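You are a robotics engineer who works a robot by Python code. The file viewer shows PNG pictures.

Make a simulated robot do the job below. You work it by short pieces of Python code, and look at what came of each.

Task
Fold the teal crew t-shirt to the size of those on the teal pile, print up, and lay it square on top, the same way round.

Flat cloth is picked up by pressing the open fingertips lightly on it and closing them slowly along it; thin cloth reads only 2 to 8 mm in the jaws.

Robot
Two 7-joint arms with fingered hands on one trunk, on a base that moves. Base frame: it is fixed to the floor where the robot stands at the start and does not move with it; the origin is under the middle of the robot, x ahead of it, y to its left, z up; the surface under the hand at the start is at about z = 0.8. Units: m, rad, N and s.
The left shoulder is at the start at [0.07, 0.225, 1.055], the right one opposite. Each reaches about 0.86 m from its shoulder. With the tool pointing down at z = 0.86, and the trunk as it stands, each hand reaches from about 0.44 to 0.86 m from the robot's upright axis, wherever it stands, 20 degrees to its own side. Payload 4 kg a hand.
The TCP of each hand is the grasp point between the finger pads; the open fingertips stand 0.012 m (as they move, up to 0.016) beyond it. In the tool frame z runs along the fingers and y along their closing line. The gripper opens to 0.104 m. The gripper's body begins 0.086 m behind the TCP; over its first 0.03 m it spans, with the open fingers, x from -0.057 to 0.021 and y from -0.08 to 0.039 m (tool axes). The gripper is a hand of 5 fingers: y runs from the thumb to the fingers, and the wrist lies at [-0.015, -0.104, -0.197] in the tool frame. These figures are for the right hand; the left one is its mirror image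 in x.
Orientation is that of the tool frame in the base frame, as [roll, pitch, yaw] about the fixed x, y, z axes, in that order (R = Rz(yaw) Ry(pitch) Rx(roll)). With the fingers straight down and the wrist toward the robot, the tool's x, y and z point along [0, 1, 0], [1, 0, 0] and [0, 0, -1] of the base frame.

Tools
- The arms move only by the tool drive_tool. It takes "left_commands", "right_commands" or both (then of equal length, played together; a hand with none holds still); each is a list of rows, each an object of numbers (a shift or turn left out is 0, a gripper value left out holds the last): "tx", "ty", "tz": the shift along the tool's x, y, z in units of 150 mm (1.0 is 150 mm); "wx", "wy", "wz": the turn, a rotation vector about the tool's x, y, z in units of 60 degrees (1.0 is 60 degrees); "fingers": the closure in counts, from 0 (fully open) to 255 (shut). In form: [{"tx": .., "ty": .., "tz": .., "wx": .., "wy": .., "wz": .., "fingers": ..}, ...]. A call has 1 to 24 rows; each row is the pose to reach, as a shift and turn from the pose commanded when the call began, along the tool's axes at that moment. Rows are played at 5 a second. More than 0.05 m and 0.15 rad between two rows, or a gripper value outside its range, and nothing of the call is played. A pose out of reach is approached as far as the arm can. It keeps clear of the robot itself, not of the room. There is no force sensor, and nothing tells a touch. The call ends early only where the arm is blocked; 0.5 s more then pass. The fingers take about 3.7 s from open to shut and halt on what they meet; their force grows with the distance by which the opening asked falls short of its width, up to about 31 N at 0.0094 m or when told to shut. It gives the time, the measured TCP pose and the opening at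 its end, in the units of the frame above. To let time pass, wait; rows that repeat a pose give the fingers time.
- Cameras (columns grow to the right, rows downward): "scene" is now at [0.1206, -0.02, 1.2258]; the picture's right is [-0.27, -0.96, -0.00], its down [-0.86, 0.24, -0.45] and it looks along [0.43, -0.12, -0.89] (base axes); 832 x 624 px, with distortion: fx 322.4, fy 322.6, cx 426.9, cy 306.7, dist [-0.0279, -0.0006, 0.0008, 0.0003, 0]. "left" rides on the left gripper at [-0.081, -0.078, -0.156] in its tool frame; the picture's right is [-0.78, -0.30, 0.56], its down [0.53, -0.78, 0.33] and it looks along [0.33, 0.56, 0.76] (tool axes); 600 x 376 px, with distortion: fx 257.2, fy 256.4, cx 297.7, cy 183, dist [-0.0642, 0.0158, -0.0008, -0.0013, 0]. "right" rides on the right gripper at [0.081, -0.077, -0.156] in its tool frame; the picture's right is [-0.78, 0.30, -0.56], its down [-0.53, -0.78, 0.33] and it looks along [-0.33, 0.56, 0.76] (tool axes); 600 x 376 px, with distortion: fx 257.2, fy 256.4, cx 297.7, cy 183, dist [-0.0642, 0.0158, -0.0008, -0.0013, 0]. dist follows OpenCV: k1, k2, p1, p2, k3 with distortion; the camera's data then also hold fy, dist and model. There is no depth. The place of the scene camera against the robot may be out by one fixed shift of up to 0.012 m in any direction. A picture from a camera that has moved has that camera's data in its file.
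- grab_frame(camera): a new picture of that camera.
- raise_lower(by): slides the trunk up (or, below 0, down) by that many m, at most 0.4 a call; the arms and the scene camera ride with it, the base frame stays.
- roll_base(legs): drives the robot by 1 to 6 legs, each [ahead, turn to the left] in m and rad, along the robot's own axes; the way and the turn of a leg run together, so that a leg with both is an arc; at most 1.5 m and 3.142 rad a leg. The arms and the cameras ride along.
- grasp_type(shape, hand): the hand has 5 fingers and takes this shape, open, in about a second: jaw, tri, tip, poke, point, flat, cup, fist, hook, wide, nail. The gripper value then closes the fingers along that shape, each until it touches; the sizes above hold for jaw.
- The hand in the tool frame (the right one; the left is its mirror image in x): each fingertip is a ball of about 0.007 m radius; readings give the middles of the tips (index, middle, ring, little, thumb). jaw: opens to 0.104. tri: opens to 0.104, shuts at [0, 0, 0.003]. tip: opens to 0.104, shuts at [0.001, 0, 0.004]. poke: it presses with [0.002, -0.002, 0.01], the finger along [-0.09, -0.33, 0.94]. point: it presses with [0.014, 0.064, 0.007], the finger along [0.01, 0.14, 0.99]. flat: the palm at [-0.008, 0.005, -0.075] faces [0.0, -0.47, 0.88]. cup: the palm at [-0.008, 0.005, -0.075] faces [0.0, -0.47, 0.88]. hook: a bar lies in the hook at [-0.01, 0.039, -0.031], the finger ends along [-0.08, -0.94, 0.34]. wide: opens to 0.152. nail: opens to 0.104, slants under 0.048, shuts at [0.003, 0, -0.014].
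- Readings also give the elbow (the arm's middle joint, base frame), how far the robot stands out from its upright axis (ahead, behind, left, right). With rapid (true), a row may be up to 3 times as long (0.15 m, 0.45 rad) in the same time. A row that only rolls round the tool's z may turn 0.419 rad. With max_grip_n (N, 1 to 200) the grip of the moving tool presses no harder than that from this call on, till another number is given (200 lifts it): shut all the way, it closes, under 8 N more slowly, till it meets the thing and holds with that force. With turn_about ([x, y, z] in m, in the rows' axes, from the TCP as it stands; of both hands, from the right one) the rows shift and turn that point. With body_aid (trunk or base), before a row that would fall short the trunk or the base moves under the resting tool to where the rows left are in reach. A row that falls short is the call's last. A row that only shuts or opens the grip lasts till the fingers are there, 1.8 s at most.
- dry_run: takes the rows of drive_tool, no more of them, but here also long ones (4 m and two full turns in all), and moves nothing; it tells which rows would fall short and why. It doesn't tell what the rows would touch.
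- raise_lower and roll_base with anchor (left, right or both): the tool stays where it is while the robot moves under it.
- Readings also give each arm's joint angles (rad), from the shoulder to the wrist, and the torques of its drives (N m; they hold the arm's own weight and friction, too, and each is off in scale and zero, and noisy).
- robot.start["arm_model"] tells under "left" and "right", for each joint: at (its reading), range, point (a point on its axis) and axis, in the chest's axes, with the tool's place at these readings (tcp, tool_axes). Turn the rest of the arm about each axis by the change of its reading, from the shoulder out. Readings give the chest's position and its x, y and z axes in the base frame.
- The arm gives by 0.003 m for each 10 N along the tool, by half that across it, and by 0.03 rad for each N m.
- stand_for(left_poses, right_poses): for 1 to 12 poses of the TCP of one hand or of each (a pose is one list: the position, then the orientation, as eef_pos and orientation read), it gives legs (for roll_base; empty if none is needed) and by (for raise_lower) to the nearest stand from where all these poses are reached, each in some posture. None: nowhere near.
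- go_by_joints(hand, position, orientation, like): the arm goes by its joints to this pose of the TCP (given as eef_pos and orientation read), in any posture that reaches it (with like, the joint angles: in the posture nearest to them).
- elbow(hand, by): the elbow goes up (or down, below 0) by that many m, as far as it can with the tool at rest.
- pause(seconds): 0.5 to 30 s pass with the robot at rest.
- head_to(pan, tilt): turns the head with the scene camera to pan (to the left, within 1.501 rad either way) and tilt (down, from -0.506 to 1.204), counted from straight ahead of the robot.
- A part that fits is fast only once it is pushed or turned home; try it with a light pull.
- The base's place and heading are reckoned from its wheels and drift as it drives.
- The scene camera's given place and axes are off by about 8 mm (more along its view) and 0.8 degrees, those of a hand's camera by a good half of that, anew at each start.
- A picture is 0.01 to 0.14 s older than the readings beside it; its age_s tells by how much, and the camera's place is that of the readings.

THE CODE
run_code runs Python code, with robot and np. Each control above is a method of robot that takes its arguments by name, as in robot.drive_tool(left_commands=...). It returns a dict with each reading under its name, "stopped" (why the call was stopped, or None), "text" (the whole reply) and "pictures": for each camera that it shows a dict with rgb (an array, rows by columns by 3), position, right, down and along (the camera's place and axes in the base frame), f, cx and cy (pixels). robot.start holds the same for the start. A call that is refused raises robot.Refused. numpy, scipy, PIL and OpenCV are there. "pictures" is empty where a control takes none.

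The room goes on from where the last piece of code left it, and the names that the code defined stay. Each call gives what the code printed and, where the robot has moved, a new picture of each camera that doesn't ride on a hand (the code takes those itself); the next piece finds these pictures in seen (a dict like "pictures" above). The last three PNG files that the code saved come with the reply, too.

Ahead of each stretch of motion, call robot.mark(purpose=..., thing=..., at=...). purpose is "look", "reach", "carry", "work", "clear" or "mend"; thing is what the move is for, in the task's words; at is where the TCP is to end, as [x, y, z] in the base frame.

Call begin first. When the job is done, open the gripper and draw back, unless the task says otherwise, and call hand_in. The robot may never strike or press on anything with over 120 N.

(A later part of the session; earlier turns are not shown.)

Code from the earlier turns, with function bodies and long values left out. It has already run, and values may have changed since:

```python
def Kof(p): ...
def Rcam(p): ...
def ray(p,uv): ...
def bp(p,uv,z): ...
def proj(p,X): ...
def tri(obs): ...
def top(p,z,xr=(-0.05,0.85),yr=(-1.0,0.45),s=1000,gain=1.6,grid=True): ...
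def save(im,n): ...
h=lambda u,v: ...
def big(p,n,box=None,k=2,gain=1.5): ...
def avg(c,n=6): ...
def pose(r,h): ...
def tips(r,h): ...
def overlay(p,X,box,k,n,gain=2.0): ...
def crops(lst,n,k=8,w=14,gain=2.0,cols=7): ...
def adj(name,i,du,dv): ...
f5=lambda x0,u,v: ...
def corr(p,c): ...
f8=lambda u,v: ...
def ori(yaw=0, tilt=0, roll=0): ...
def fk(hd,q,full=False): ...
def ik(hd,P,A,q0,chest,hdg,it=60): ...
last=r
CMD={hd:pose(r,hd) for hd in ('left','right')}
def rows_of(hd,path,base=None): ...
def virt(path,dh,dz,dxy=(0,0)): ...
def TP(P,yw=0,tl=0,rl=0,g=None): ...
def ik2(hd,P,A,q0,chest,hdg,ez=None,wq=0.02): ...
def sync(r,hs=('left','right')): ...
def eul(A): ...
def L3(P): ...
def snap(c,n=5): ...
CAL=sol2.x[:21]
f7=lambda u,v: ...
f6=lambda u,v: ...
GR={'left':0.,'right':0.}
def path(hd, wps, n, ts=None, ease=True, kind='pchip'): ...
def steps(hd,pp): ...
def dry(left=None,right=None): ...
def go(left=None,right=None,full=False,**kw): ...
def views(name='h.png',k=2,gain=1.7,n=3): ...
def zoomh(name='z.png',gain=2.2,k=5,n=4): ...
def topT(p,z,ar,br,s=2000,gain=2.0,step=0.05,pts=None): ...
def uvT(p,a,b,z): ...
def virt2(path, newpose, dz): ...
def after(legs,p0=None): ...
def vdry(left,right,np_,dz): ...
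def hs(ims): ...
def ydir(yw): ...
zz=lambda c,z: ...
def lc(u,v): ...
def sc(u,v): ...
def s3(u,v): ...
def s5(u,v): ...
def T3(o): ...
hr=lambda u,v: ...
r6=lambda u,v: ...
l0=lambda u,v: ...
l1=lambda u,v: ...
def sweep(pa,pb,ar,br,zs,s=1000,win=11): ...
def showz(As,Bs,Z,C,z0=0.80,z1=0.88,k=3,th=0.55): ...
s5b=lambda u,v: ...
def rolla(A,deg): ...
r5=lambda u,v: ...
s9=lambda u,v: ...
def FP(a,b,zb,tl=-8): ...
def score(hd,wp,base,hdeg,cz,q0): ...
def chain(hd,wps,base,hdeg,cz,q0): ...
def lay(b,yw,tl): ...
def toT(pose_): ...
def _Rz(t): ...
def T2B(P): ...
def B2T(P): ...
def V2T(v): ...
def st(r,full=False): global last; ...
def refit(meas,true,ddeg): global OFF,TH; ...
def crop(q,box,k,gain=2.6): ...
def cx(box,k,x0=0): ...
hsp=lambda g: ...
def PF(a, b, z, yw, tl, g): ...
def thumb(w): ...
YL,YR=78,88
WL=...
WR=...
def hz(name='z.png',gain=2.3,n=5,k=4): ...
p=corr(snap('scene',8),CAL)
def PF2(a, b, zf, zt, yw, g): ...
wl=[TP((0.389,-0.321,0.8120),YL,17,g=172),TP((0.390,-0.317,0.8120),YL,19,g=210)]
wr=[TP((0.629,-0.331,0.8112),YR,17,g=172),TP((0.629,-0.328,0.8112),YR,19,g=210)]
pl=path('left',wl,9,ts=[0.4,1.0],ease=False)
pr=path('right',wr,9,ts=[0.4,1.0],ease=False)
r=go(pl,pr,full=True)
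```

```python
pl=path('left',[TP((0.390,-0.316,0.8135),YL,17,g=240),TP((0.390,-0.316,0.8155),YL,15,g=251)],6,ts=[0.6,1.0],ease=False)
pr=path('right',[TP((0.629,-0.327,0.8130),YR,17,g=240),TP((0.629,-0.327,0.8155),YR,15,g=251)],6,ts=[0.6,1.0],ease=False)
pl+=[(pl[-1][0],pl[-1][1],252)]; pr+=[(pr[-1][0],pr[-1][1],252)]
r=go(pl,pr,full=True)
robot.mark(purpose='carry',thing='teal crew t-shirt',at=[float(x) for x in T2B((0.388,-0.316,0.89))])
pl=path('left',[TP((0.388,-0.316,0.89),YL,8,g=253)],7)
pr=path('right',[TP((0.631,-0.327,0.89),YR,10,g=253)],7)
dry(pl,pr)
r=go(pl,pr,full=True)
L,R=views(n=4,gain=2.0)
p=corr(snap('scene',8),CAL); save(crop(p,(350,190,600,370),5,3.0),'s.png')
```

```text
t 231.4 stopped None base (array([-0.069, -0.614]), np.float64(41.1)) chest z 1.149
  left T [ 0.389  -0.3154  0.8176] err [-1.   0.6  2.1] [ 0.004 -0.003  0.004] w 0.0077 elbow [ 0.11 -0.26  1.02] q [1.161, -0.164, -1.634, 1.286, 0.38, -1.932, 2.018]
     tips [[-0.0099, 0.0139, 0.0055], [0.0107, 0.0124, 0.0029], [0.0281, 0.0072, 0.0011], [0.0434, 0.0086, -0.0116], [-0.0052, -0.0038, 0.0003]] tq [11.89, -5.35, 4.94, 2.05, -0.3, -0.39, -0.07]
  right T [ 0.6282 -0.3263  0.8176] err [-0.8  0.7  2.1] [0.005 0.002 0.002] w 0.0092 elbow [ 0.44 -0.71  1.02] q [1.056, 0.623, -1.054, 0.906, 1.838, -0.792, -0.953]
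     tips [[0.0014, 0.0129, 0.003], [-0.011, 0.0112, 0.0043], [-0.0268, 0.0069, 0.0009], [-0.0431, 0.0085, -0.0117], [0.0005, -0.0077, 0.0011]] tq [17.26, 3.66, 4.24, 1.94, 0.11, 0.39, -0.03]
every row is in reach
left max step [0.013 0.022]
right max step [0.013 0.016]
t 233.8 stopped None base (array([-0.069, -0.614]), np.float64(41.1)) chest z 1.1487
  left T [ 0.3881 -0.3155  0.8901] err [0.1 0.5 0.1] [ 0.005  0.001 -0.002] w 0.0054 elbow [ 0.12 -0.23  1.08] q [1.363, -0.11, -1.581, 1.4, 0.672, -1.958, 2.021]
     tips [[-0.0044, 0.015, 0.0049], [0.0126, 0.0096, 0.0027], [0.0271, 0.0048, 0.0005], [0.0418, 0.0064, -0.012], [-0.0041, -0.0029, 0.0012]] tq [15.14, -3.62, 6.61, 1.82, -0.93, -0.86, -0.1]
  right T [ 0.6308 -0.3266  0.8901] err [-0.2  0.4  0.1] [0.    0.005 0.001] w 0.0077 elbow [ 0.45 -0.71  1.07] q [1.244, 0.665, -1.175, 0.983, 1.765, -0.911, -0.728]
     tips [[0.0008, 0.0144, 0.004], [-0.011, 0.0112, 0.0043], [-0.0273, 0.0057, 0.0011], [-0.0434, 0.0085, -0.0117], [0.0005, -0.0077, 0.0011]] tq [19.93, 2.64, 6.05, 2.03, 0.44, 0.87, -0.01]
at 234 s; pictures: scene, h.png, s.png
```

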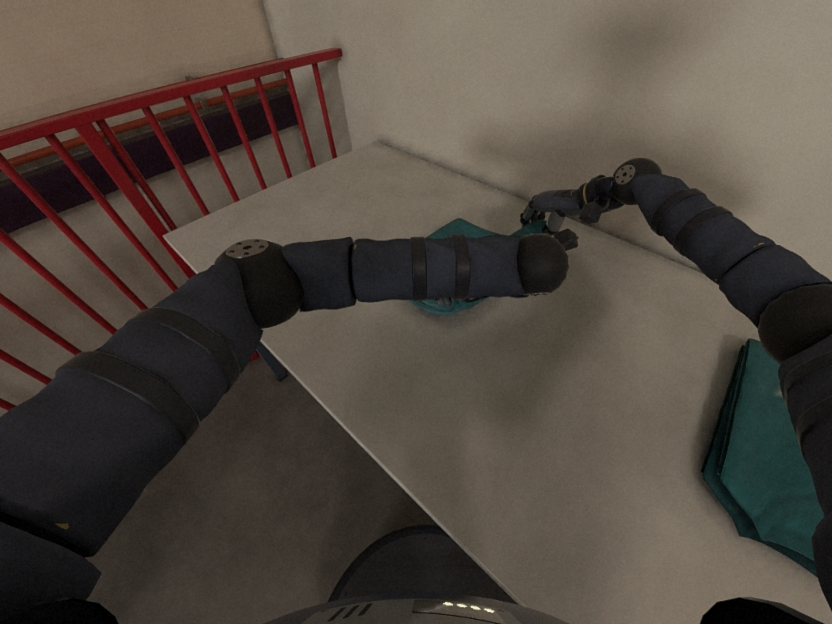

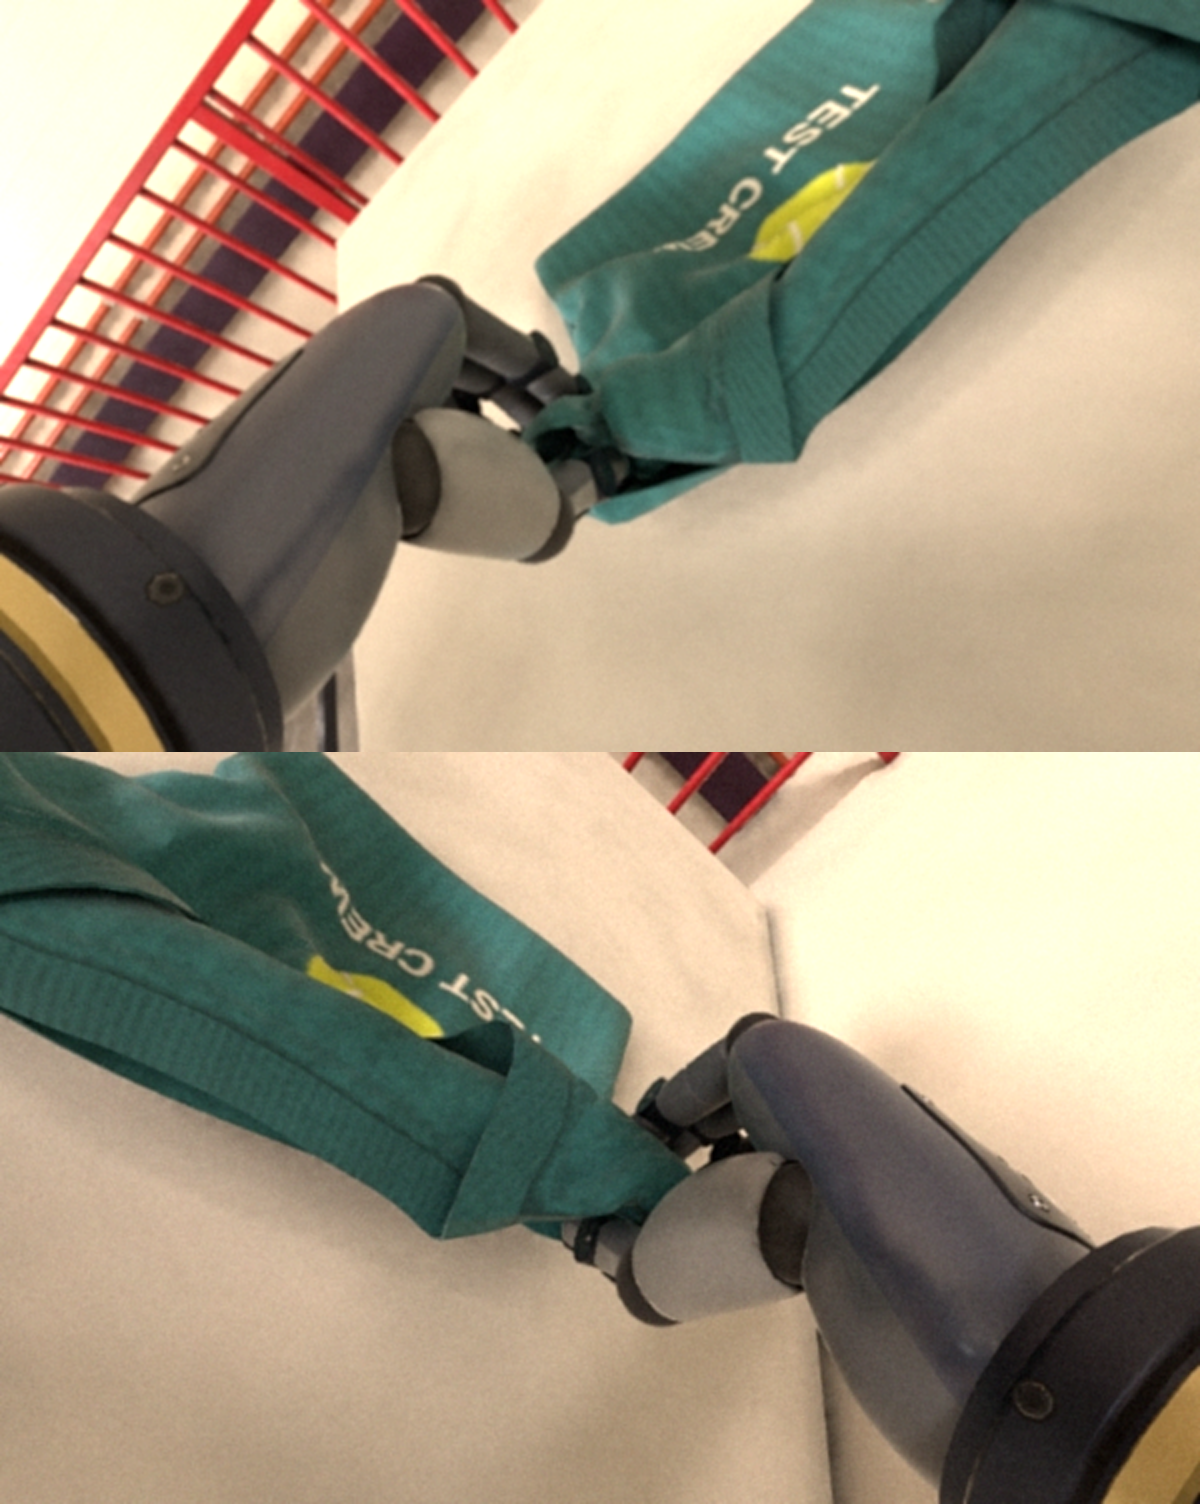

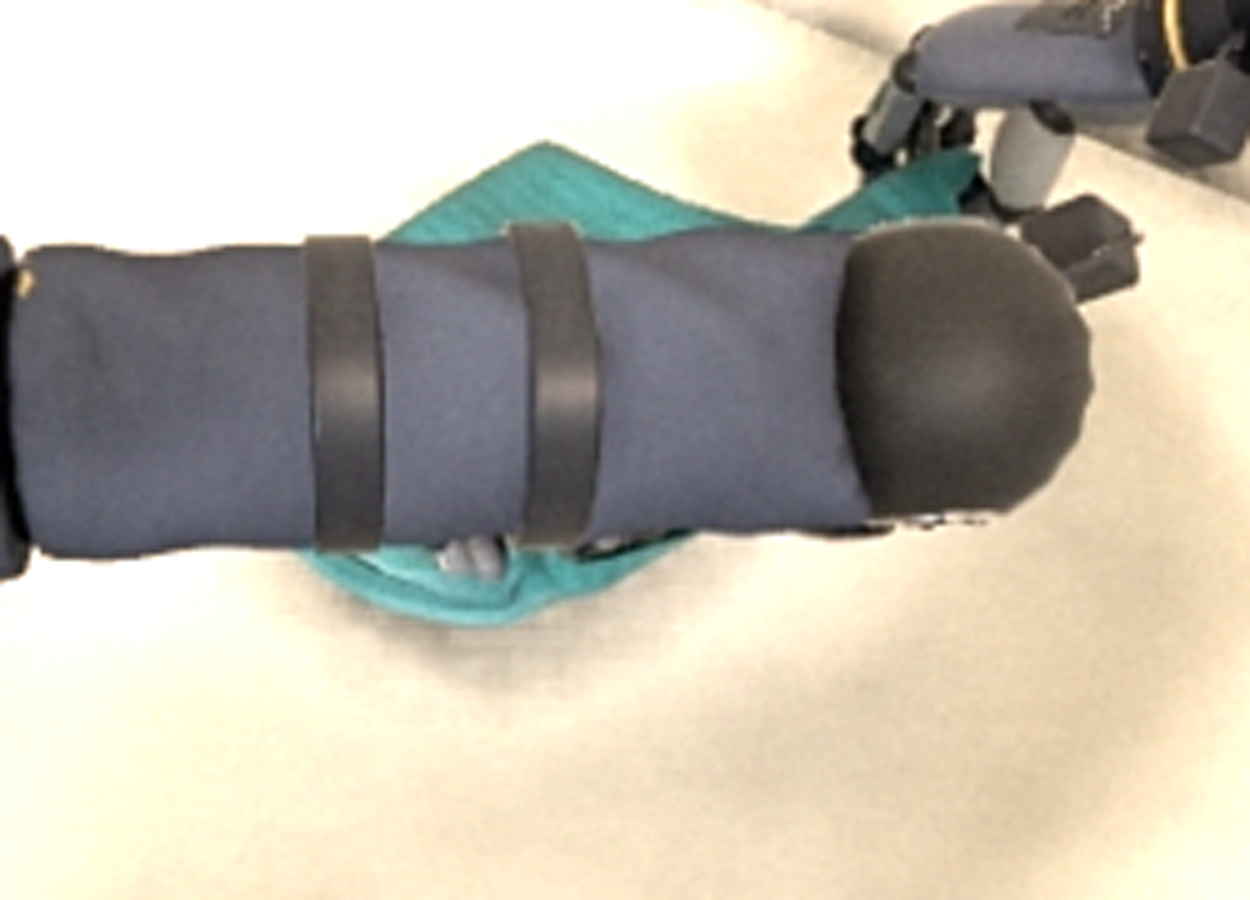

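```python
st(last,True); print(GR, last['trunk travel left (down, up)'])
L=corr(snap('left',5),CAL); R=corr(snap('right',5),CAL)
for z in (0.802,0.86,0.88):
    print(z,'L hem',[B2T(bp(L,h(*uv),z))[0][:2].round(3) for uv in [(612,523),(700,480),(860,385),(950,300)]],'R hem',[B2T(bp(R,hr(*uv),z))[0][:2].round(3) for uv in [(100,1075),(250,1138),(555,1238)]])
pl=path('left',[TP((0.388,-0.33,0.96),YL,6),TP((0.388,-0.34,1.0),YL,4)],8)
pr=path('right',[TP((0.631,-0.341,0.96),YR,8),TP((0.631,-0.351,1.0),YR,8)],8)
dry(pl,pr)
```

```text
t 233.8 stopped None base (array([-0.069, -0.614]), np.float64(41.1)) chest z 1.1487
  left T [ 0.3881 -0.3155  0.8901] err [0.1 0.5 0.1] [ 0.005  0.001 -0.002] w 0.0054 elbow [ 0.12 -0.23  1.08] q [1.363, -0.11, -1.581, 1.4, 0.672, -1.958, 2.021]
     tips [[-0.0044, 0.015, 0.0049], [0.0126, 0.0096, 0.0027], [0.0271, 0.0048, 0.0005], [0.0418, 0.0064, -0.012], [-0.0041, -0.0029, 0.0012]] tq [15.14, -3.62, 6.61, 1.82, -0.93, -0.86, -0.1]
  right T [ 0.6308 -0.3266  0.8901] err [-0.2  0.4  0.1] [0.    0.005 0.001] w 0.0077 elbow [ 0.45 -0.71  1.07] q [1.244, 0.665, -1.175, 0.983, 1.765, -0.911, -0.728]
     tips [[0.0008, 0.0144, 0.004], [-0.011, 0.0112, 0.0043], [-0.0273, 0.0057, 0.0011], [-0.0434, 0.0085, -0.0117], [0.0005, -0.0077, 0.0011]] tq [19.93, 2.64, 6.05, 2.03, 0.44, 0.87, -0.01]
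{'left': np.float64(253.0), 'right': np.float64(253.0)} [-0.644, 0.296]
0.802 L hem [array([ 0.344, -0.284]), array([ 0.398, -0.299]), array([ 0.485, -0.316]), array([ 0.539, -0.314])] R hem [array([ 0.461, -0.32 ]), array([ 0.516, -0.316]), array([ 0.666, -0.289])]
0.86 L hem [array([ 0.37 , -0.321]), array([ 0.41 , -0.332]), array([ 0.476, -0.345]), array([ 0.516, -0.343])] R hem [array([ 0.484, -0.347]), array([ 0.525, -0.344]), array([ 0.636, -0.324])]
0.88 L hem [array([ 0.379, -0.333]), array([ 0.415, -0.343]), array([ 0.472, -0.355]), array([ 0.508, -0.353])] R hem [array([ 0.491, -0.356]), array([ 0.528, -0.353]), array([ 0.626, -0.336])]
every row is in reach
left max step [0.018 0.012]
right max step [0.017 0.009]
at 234 s; pictures: scene
```

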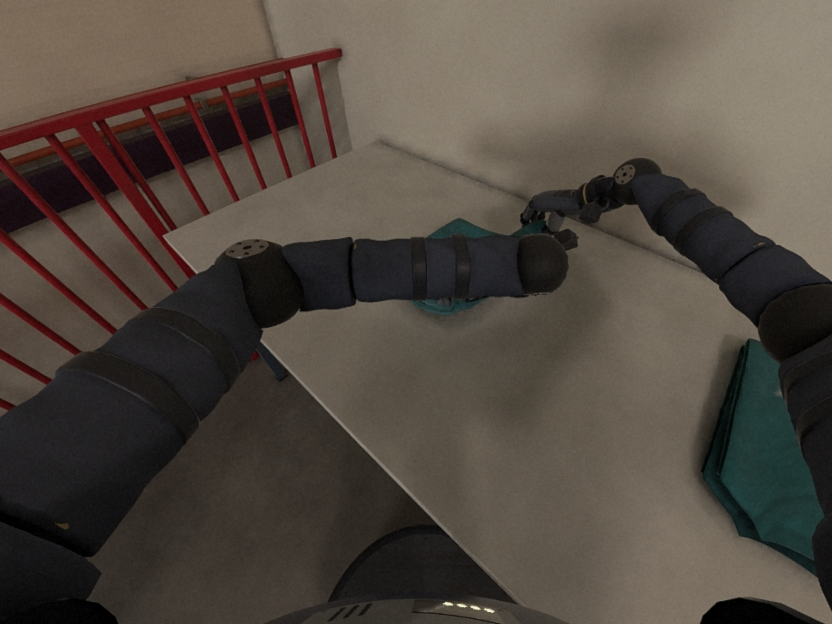

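```python
robot.mark(purpose='carry',thing='teal crew t-shirt',at=[float(x) for x in T2B((0.70,-0.765,1.17))])
r=robot.raise_lower(by=0.25); sync(r); st(r,True); print(r['text'][:200] if r['stopped'] else '')
L,R=views(n=4,gain=2.0)
p=corr(snap('scene',6),CAL); save(crop(p,(330,190,630,420),4,2.8),'s.png')
```

```text
t 237.8 stopped None base (array([-0.069, -0.614]), np.float64(41.1)) chest z 1.3983
  left T [ 0.3884 -0.3155  1.139 ] err [0. 0. 0.] [0. 0. 0.] w 0.0054 elbow [ 0.12 -0.23  1.33] q [1.37, -0.11, -1.59, 1.4, 0.684, -1.953, 2.028]
     tips [[-0.0044, 0.015, 0.0049], [0.0126, 0.0096, 0.0027], [0.0271, 0.0048, 0.0005], [0.0418, 0.0064, -0.012], [-0.0041, -0.0029, 0.0012]] tq [15.92, -1.96, 6.84, 1.98, -0.76, -0.97, -0.08]
  right T [ 0.6307 -0.3265  1.1391] err [0. 0. 0.] [0. 0. 0.] w 0.0077 elbow [ 0.45 -0.71  1.32] q [1.243, 0.667, -1.175, 0.986, 1.765, -0.911, -0.724]
     tips [[0.0008, 0.0144, 0.004], [-0.0123, 0.0103, 0.0037], [-0.0273, 0.0057, 0.0011], [-0.0434, 0.0085, -0.0117], [0.0005, -0.0077, 0.0011]] tq [20.38, 2.88, 6.81, 2.15, 0.42, 0.77, 0.03]
at 238 s; pictures: scene, h.png, s.png
```

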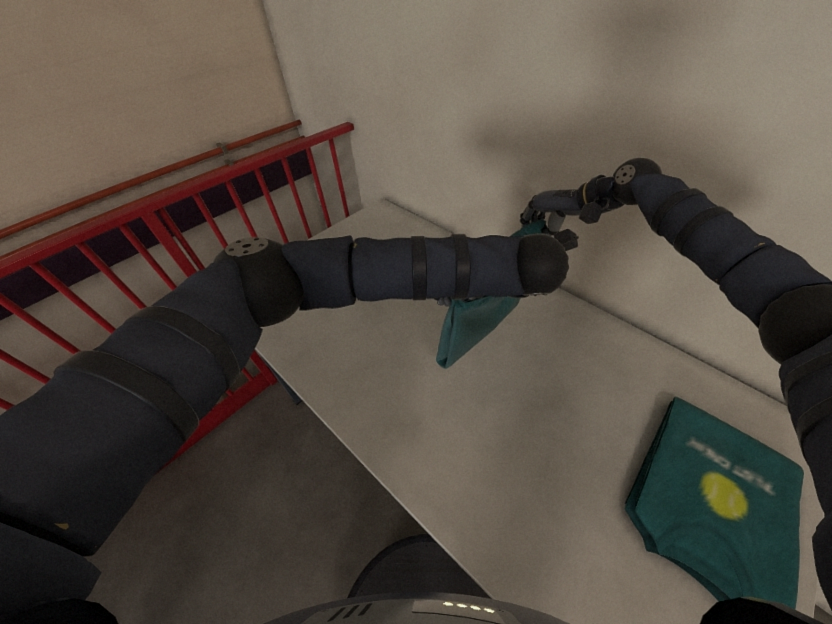

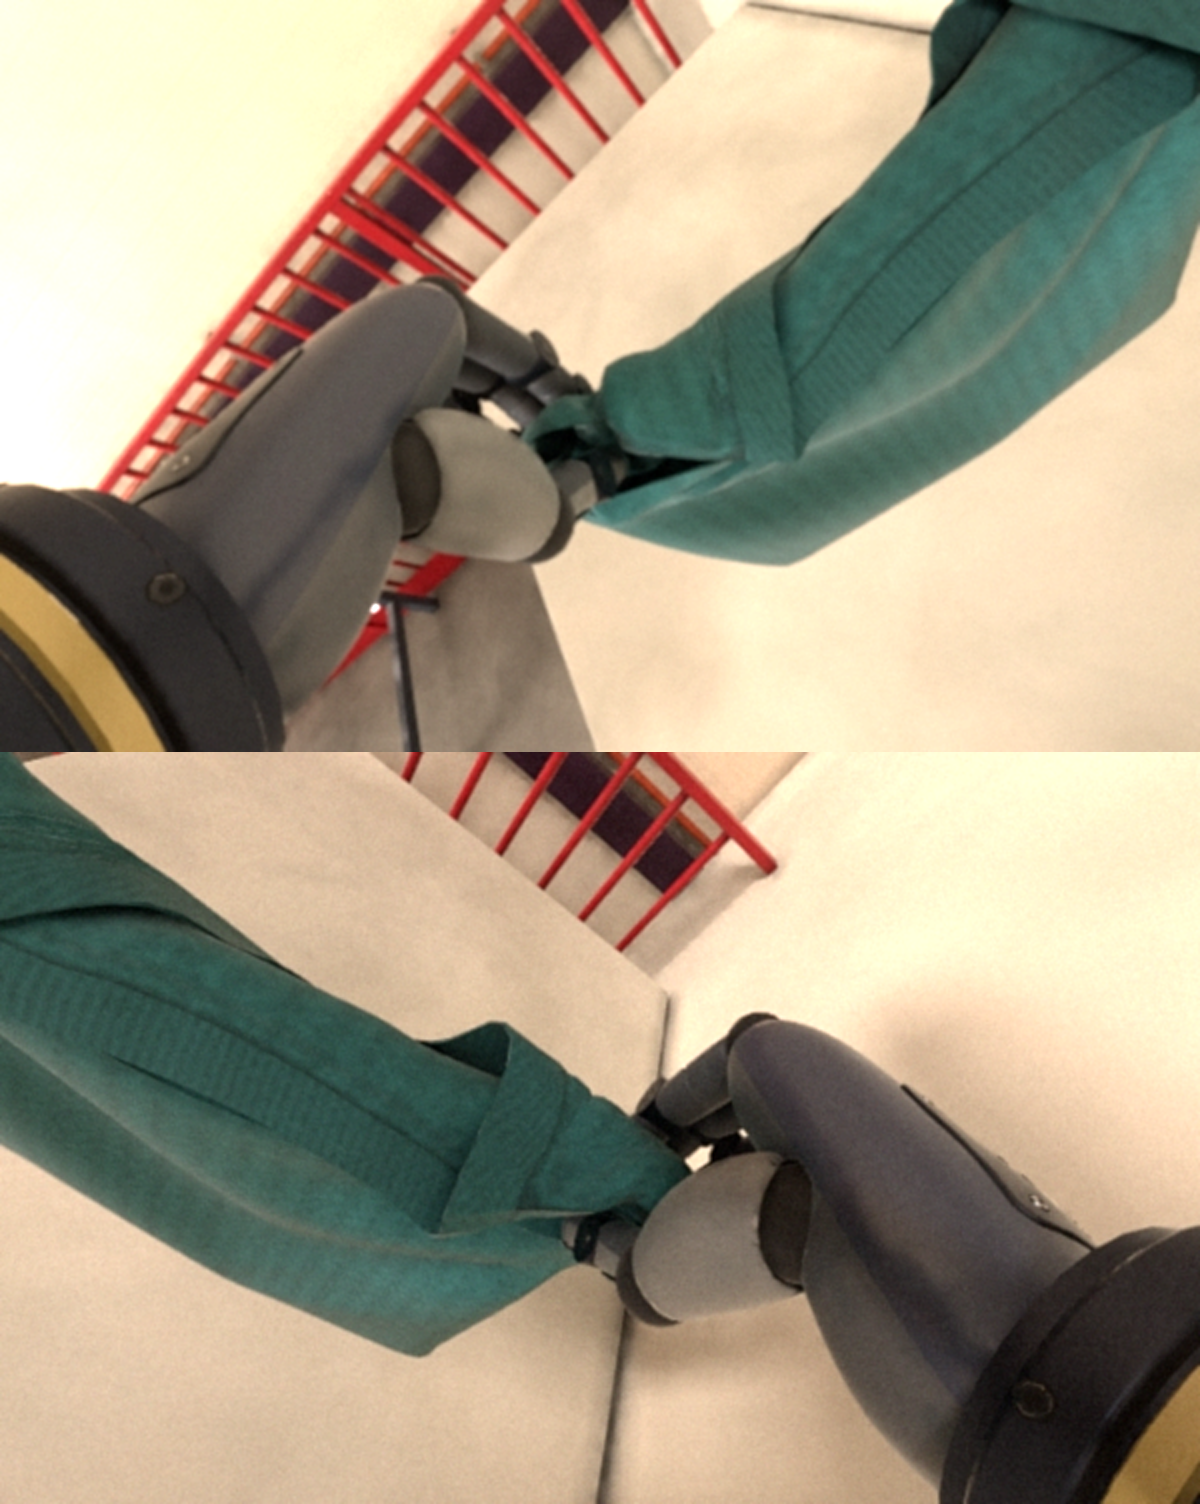

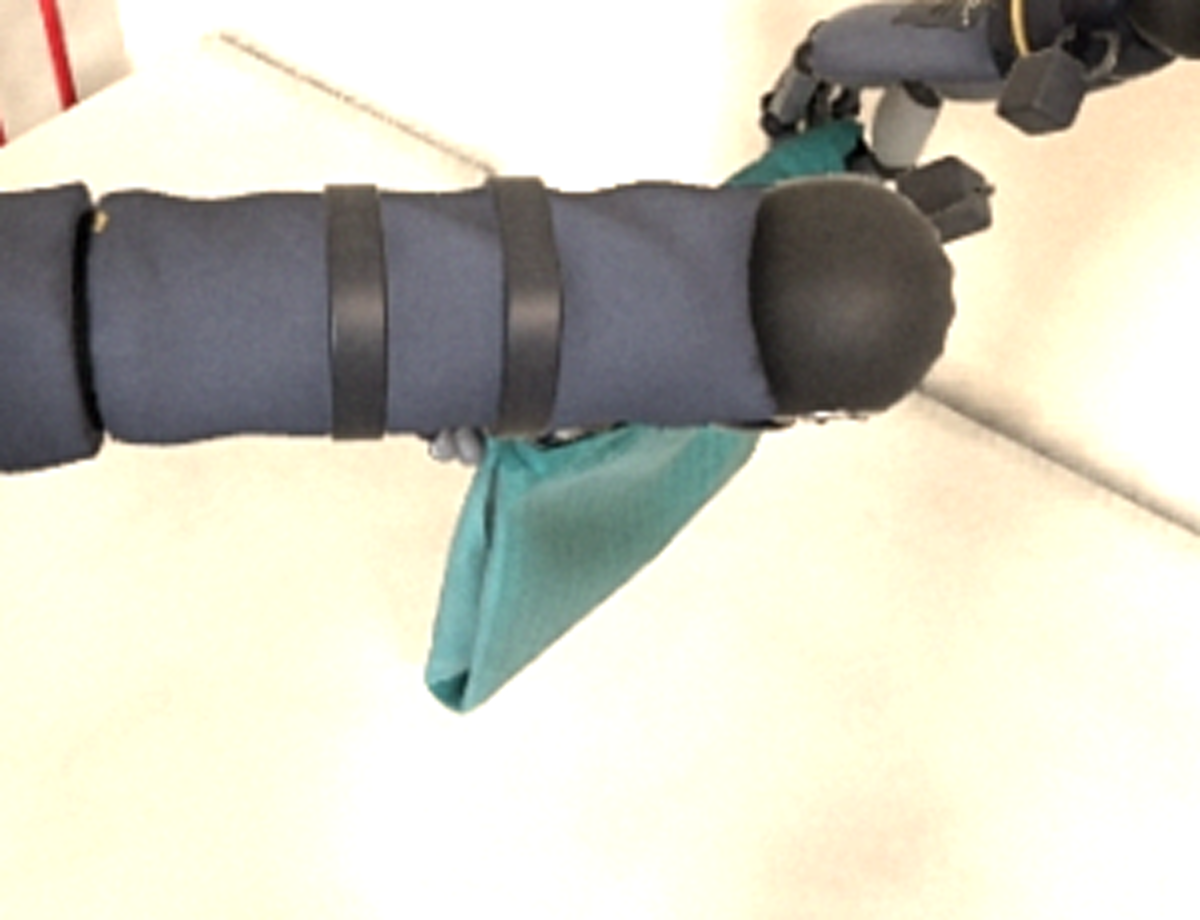

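```python
f4=cx((330,190),4)
print('near bottom',T3(tri([(L,h(790,565)),(p,f4(465,712))])))
print('far bottom',T3(tri([(L,h(1175,300)),(R,hr(420,1355))])))
print('collar near',B2T(bp(L,h(797,460),1.135)),'collar far',B2T(bp(R,hr(443,1232),1.135)))
pS1=p
save(topT(p,0.832,(0.30,0.80),(-1.12,-0.66),2000,2.2),'t.png')
```

```text
near bottom (array([ 0.381, -0.301,  0.883]), [0.0037, 0.0037])
far bottom (array([ 0.659, -0.336,  0.915]), [0.0008, 0.0008])
collar near [[ 0.4437 -0.3623  1.135 ]] collar far [[ 0.5855 -0.3558  1.135 ]]
at 238 s; pictures: t.png
```

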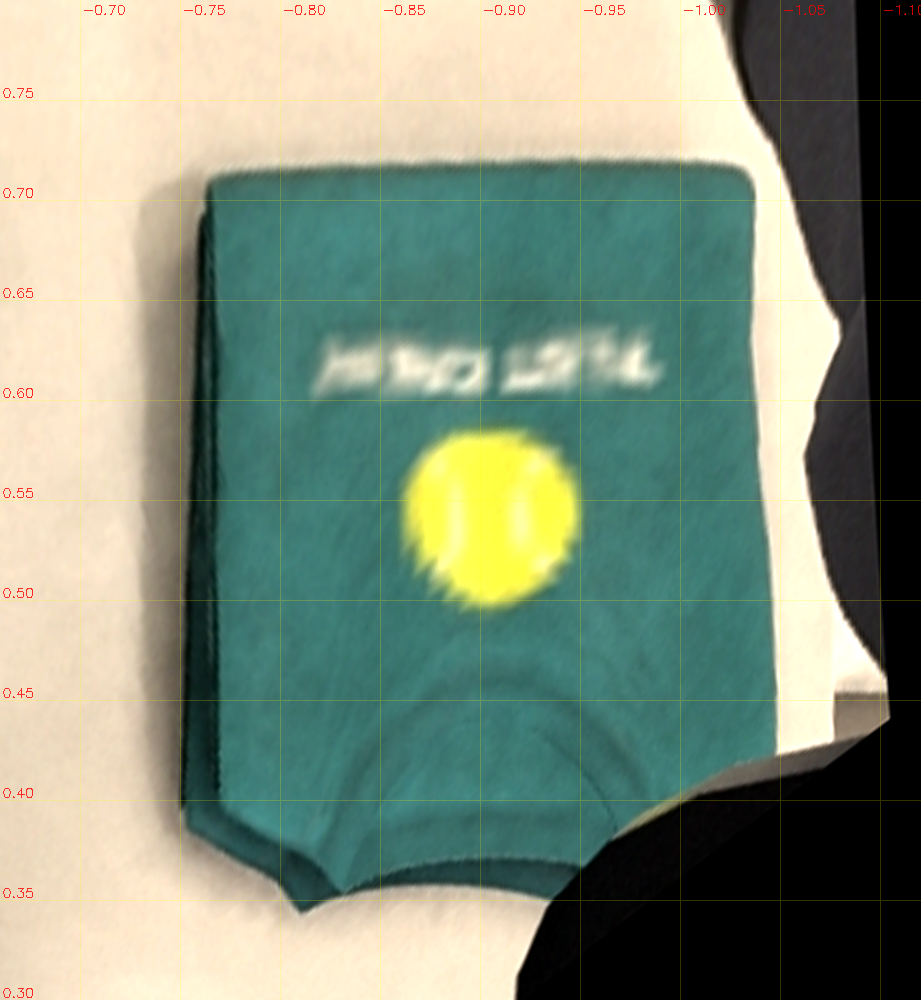

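```python
robot.mark(purpose='carry',thing='teal crew t-shirt',at=[float(x) for x in T2B((0.70,-0.78,1.14))])
r=robot.roll_base(legs=[[0,-0.985]]); sync(r); st(r); print(r['text'][:200] if r['stopped'] else '')
L,R=views(n=4,gain=2.0)
p=corr(snap('scene',6),CAL)
save(topT(p,0.832,(0.05,0.95),(-1.15,-0.5),1200,2.2),'t.png')
```

```text
t 241.8 stopped None base (array([-0.066, -0.614]), np.float64(-16.6)) chest z 1.3983
  left T [ 0.4318 -0.8376  1.1398] err [0. 0. 0.] [0. 0. 0.] w 0.0041 elbow [ 0.35 -0.56  1.33] q [1.368, -0.106, -1.585, 1.405, 0.682, -1.951, 2.03]
  right T [ 0.5524 -1.0484  1.1403] err [0. 0. 0.] [0. 0. 0.] w 0.0046 elbow [ 0.13 -1.11  1.32] q [1.248, 0.665, -1.176, 0.986, 1.756, -0.915, -0.721]
at 243 s; pictures: scene, h.png, t.png
```

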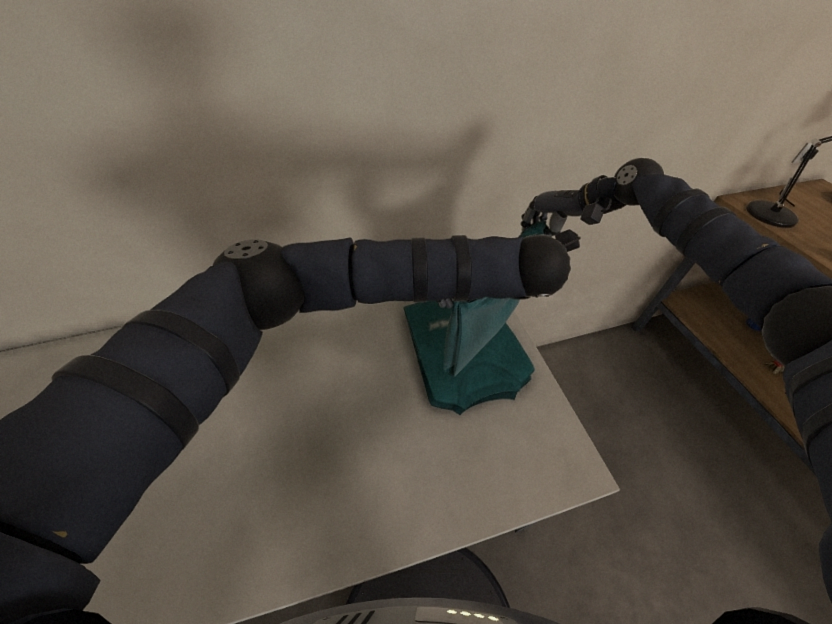

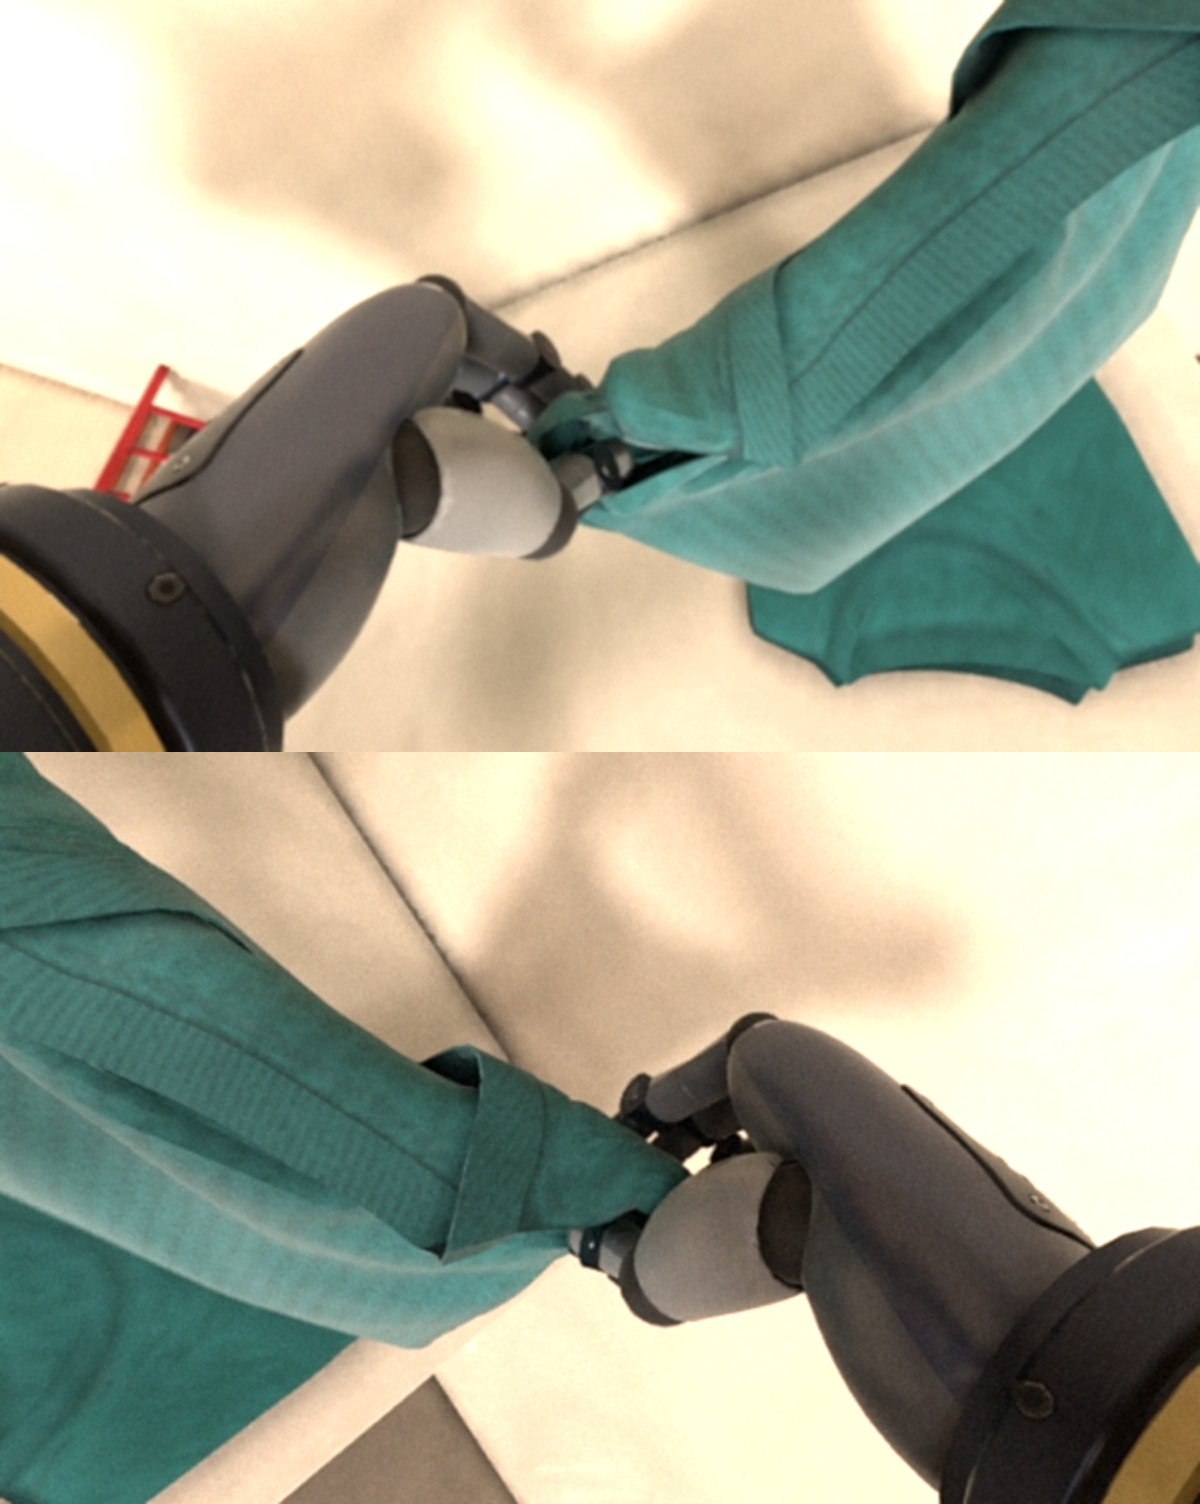

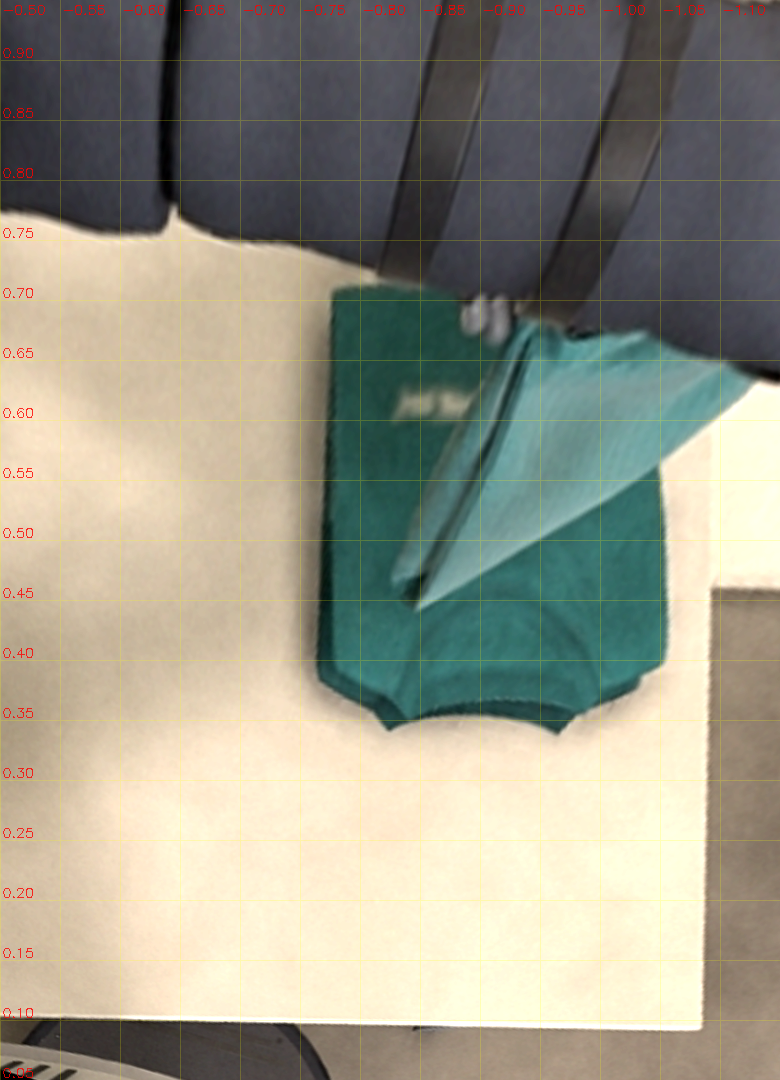

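```python
print(last['left_fingertips'],last['right_fingertips'])
pS2,L2,R2=p,L,R
save(hs([crop(p,(395,290,545,425),6,2.8),crop(L,(360,180,600,370),4,2.2)]),'a.png')
a=topT(p,0.835,(0.32,0.74),(-1.1,-0.72),1700,2.2); b=topT(L,0.835,(0.32,0.74),(-1.1,-0.72),1700,1.9); c=topT(R,0.835,(0.32,0.74),(-1.1,-0.72),1700,1.9)
save(hs([a,b,c]),'t.png')
print([B2T(q['position']) for q in (L,R,p)])
```

```text
[[-0.0045, 0.0157, 0.0048], [0.0109, 0.008, 0.0031], [0.0273, 0.0043, 0.0001], [0.0419, 0.0057, -0.0119], [-0.007, -0.002, 0.0001]] [[0.0073, 0.0111, 0.0041], [-0.0137, 0.0125, 0.0052], [-0.028, 0.0049, 0.001], [-0.0421, 0.0062, -0.012], [-0.0025, -0.0086, 0.0014]]
[array([ 0.3674, -0.9481,  1.2845]), array([ 0.4257, -1.0312,  1.2788]), array([ 0.0702, -0.6669,  1.5762])]
at 243 s; pictures: a.png, t.png
```

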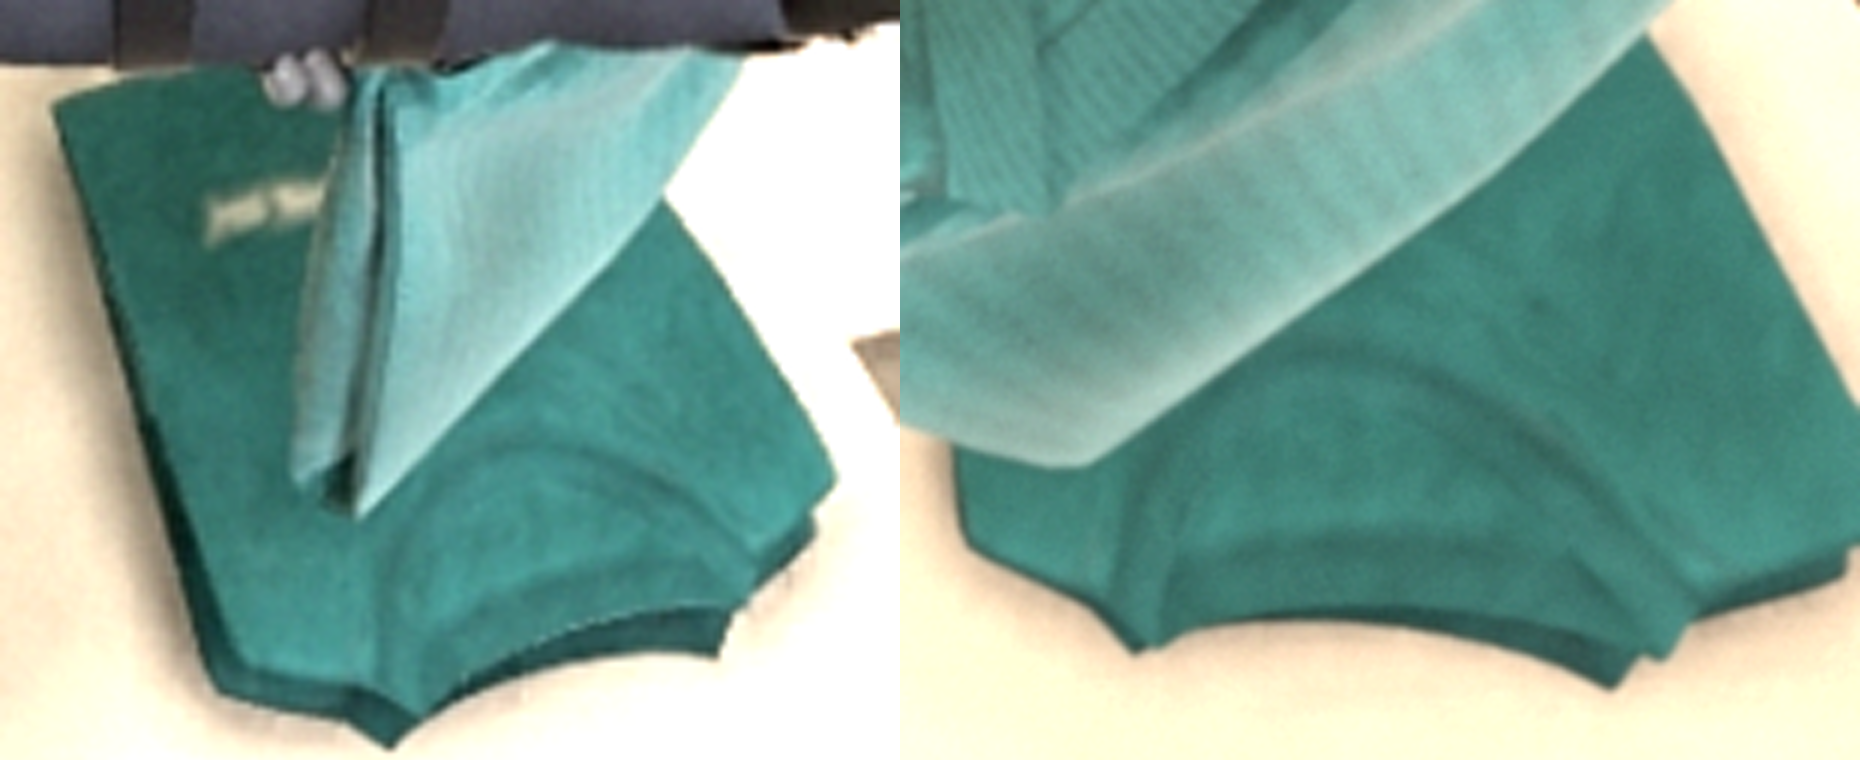

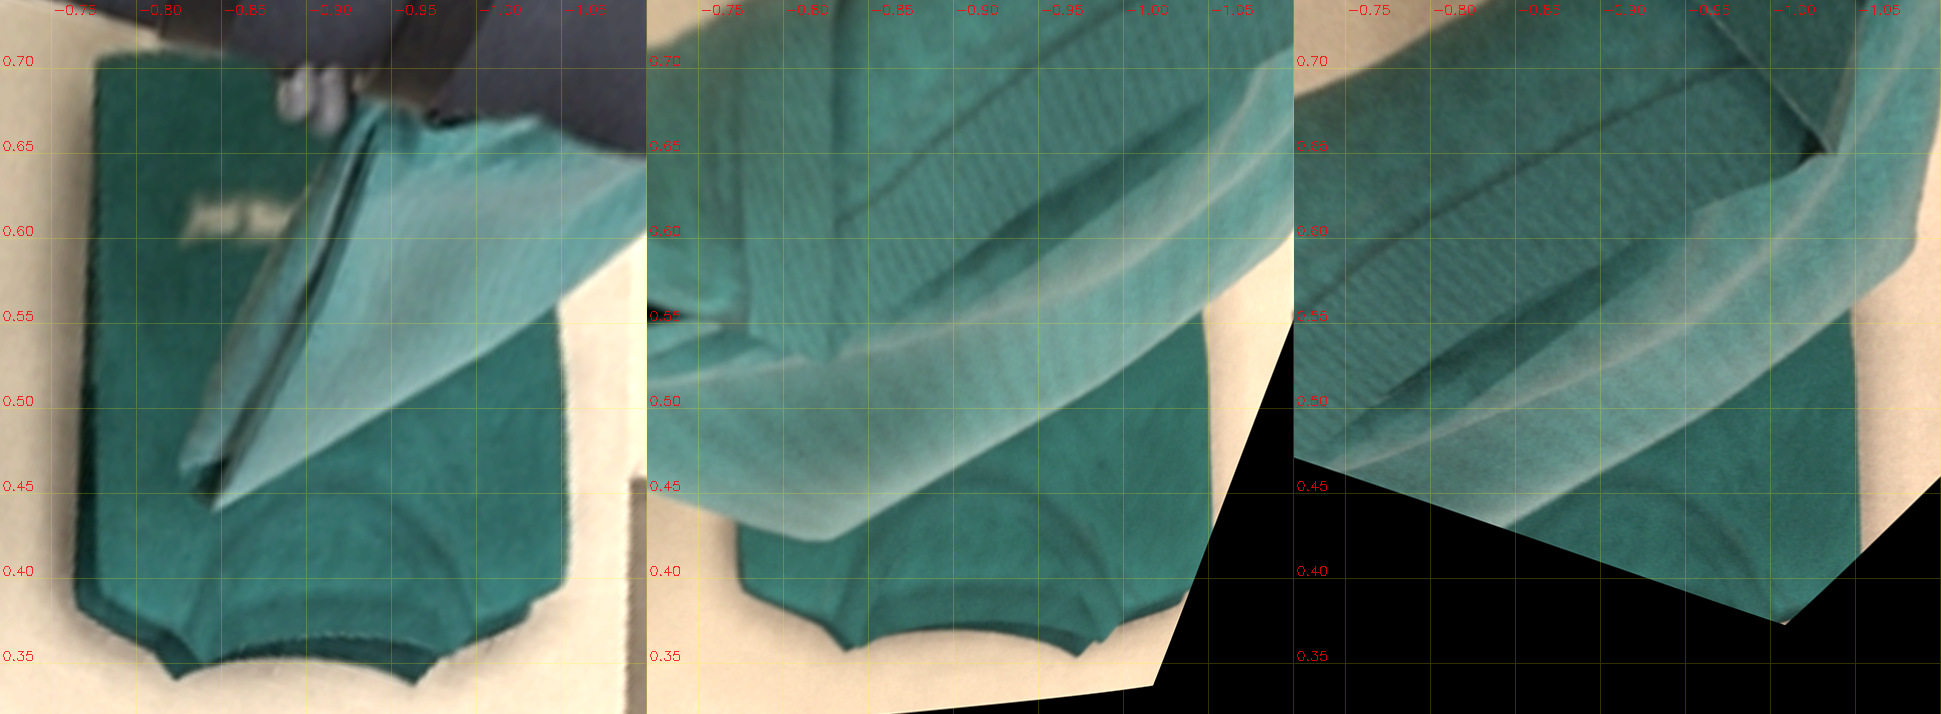

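```python
PL0=B2T(CMD['left'][0]); PR0=B2T(CMD['right'][0]); D=np.linalg.norm((PL0-PR0)[:2]); ang0=np.degrees(np.arctan2(*(PR0-PL0)[1::-1]))+90; mid0=(PL0+PR0)/2
print(D,ang0,mid0)
def pair(a,b,z,ang,tl,dy=(0,0),dz=0):
    n=np.array([-np.sin(np.radians(ang)),np.cos(np.radians(ang)),0]); c=np.array([a,b,z])
    return TP(c+n*D/2+[0,0,dz/2],-9.5+ang+dy[0],tl),TP(c-n*D/2-[0,0,dz/2],0.5+ang+dy[1],tl)
def both(ws,n,**k): return path('left',[w[0] for w in ws],n,**k),path('right',[w[1] for w in ws],n,**k)
for tl,dy in ((30,(0,0)),(35,(0,-8)),(40,(0,-10))):
    ws=[pair(0.59,-0.928,1.145,15,20),pair(0.70,-0.910,1.125,0,tl,dy),pair(0.695,-0.910,1.08,0,tl,dy),pair(0.56,-0.910,0.98,0,25),pair(0.44,-0.91,0.852,0,16)]
    pl,pr=both(ws,24); print(tl,dy); dry(pl,pr)
```

```text
0.24286004199950223 29.774143694557857 [ 0.4921 -0.943   1.1401]
30 (0, 0)
every row is in reach
left max step [0.041 0.084]
right max step [0.036 0.098]
35 (0, -8)
every row is in reach
left max step [0.039 0.098]
right max step [0.04  0.133]
40 (0, -10)
every row is in reach
left max step [0.038 0.113]
right max step [0.041 0.15 ]
at 243 s; pictures: scene
```

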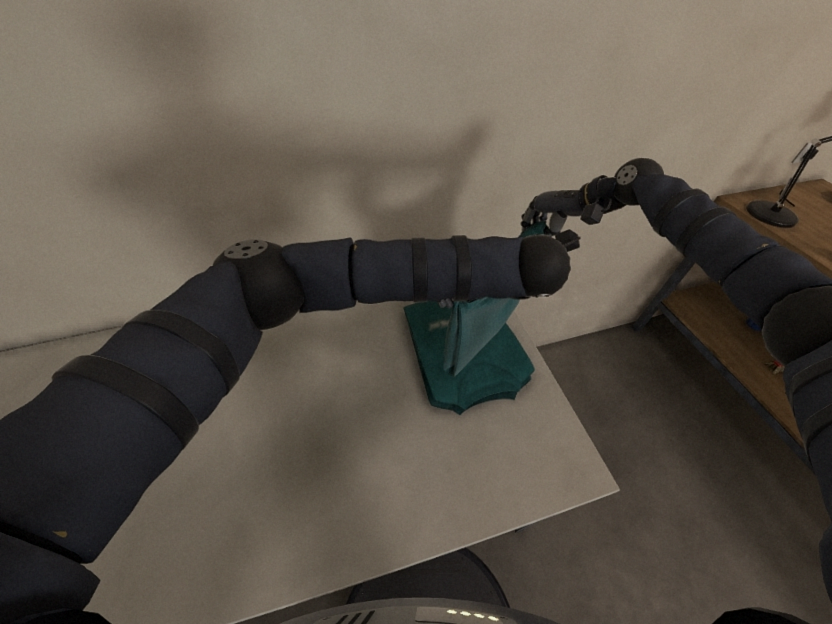

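```python
f6=cx((395,290),6)
o=tri([(L,h(810,592)),(p,f6(357,518))]); print('near bottom',T3(o))
ws=[pair(0.59,-0.928,1.143,15,20),pair(0.695,-0.910,1.13,0,30)]
pl,pr=both(ws,17); dry(pl,pr)
if B2T(o[0])[2]>0.865:
    robot.mark(purpose='carry',thing='teal crew t-shirt',at=[float(x) for x in ws[-1][0][0]])
    r=go(pl,pr,full=True)
    L,R=views(n=4,gain=2.0)
    p=corr(snap('scene',6),CAL); save(crop(p,(370,190,600,430),4,2.8),'s.png')
```

```text
near bottom (array([ 0.419, -0.836,  0.876]), [0.0011, 0.0011])
every row is in reach
left max step [0.02  0.047]
right max step [0.011 0.046]
t 246.7 stopped None base (array([-0.066, -0.614]), np.float64(-16.6)) chest z 1.3982
  left T [ 0.6945 -0.7887  1.1303] err [-0.5 -0.1  0.3] [0.    0.    0.003] w 0.0032 elbow [ 0.39 -0.47  1.34] q [1.412, 0.176, -1.801, 1.072, 0.271, -0.976, 1.674]
     tips [[-0.0049, 0.0162, 0.0051], [0.0109, 0.008, 0.0031], [0.0273, 0.0043, 0.0001], [0.0419, 0.0057, -0.0119], [-0.0082, 0.0, -0.0004]] tq [19.32, -0.46, 6.04, -0.26, -1.14, -0.76, -0.03]
  right T [ 0.6944 -1.031   1.1304] err [-0.6  0.4  0.4] [ 0.002 -0.005  0.004] w 0.0029 elbow [ 0.2  -1.03  1.3 ] q [1.241, 0.351, -1.293, 0.651, 1.318, -0.246, -0.065]
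     tips [[0.0071, 0.0104, 0.0047], [-0.0103, 0.0133, 0.0065], [-0.0285, 0.0055, -0.0003], [-0.042, 0.0051, -0.0125], [-0.0054, -0.006, 0.0014]] tq [22.15, 0.8, 4.7, 1.79, 0.05, 1.36, -0.07]
at 248 s; pictures: scene, h.png, s.png
```

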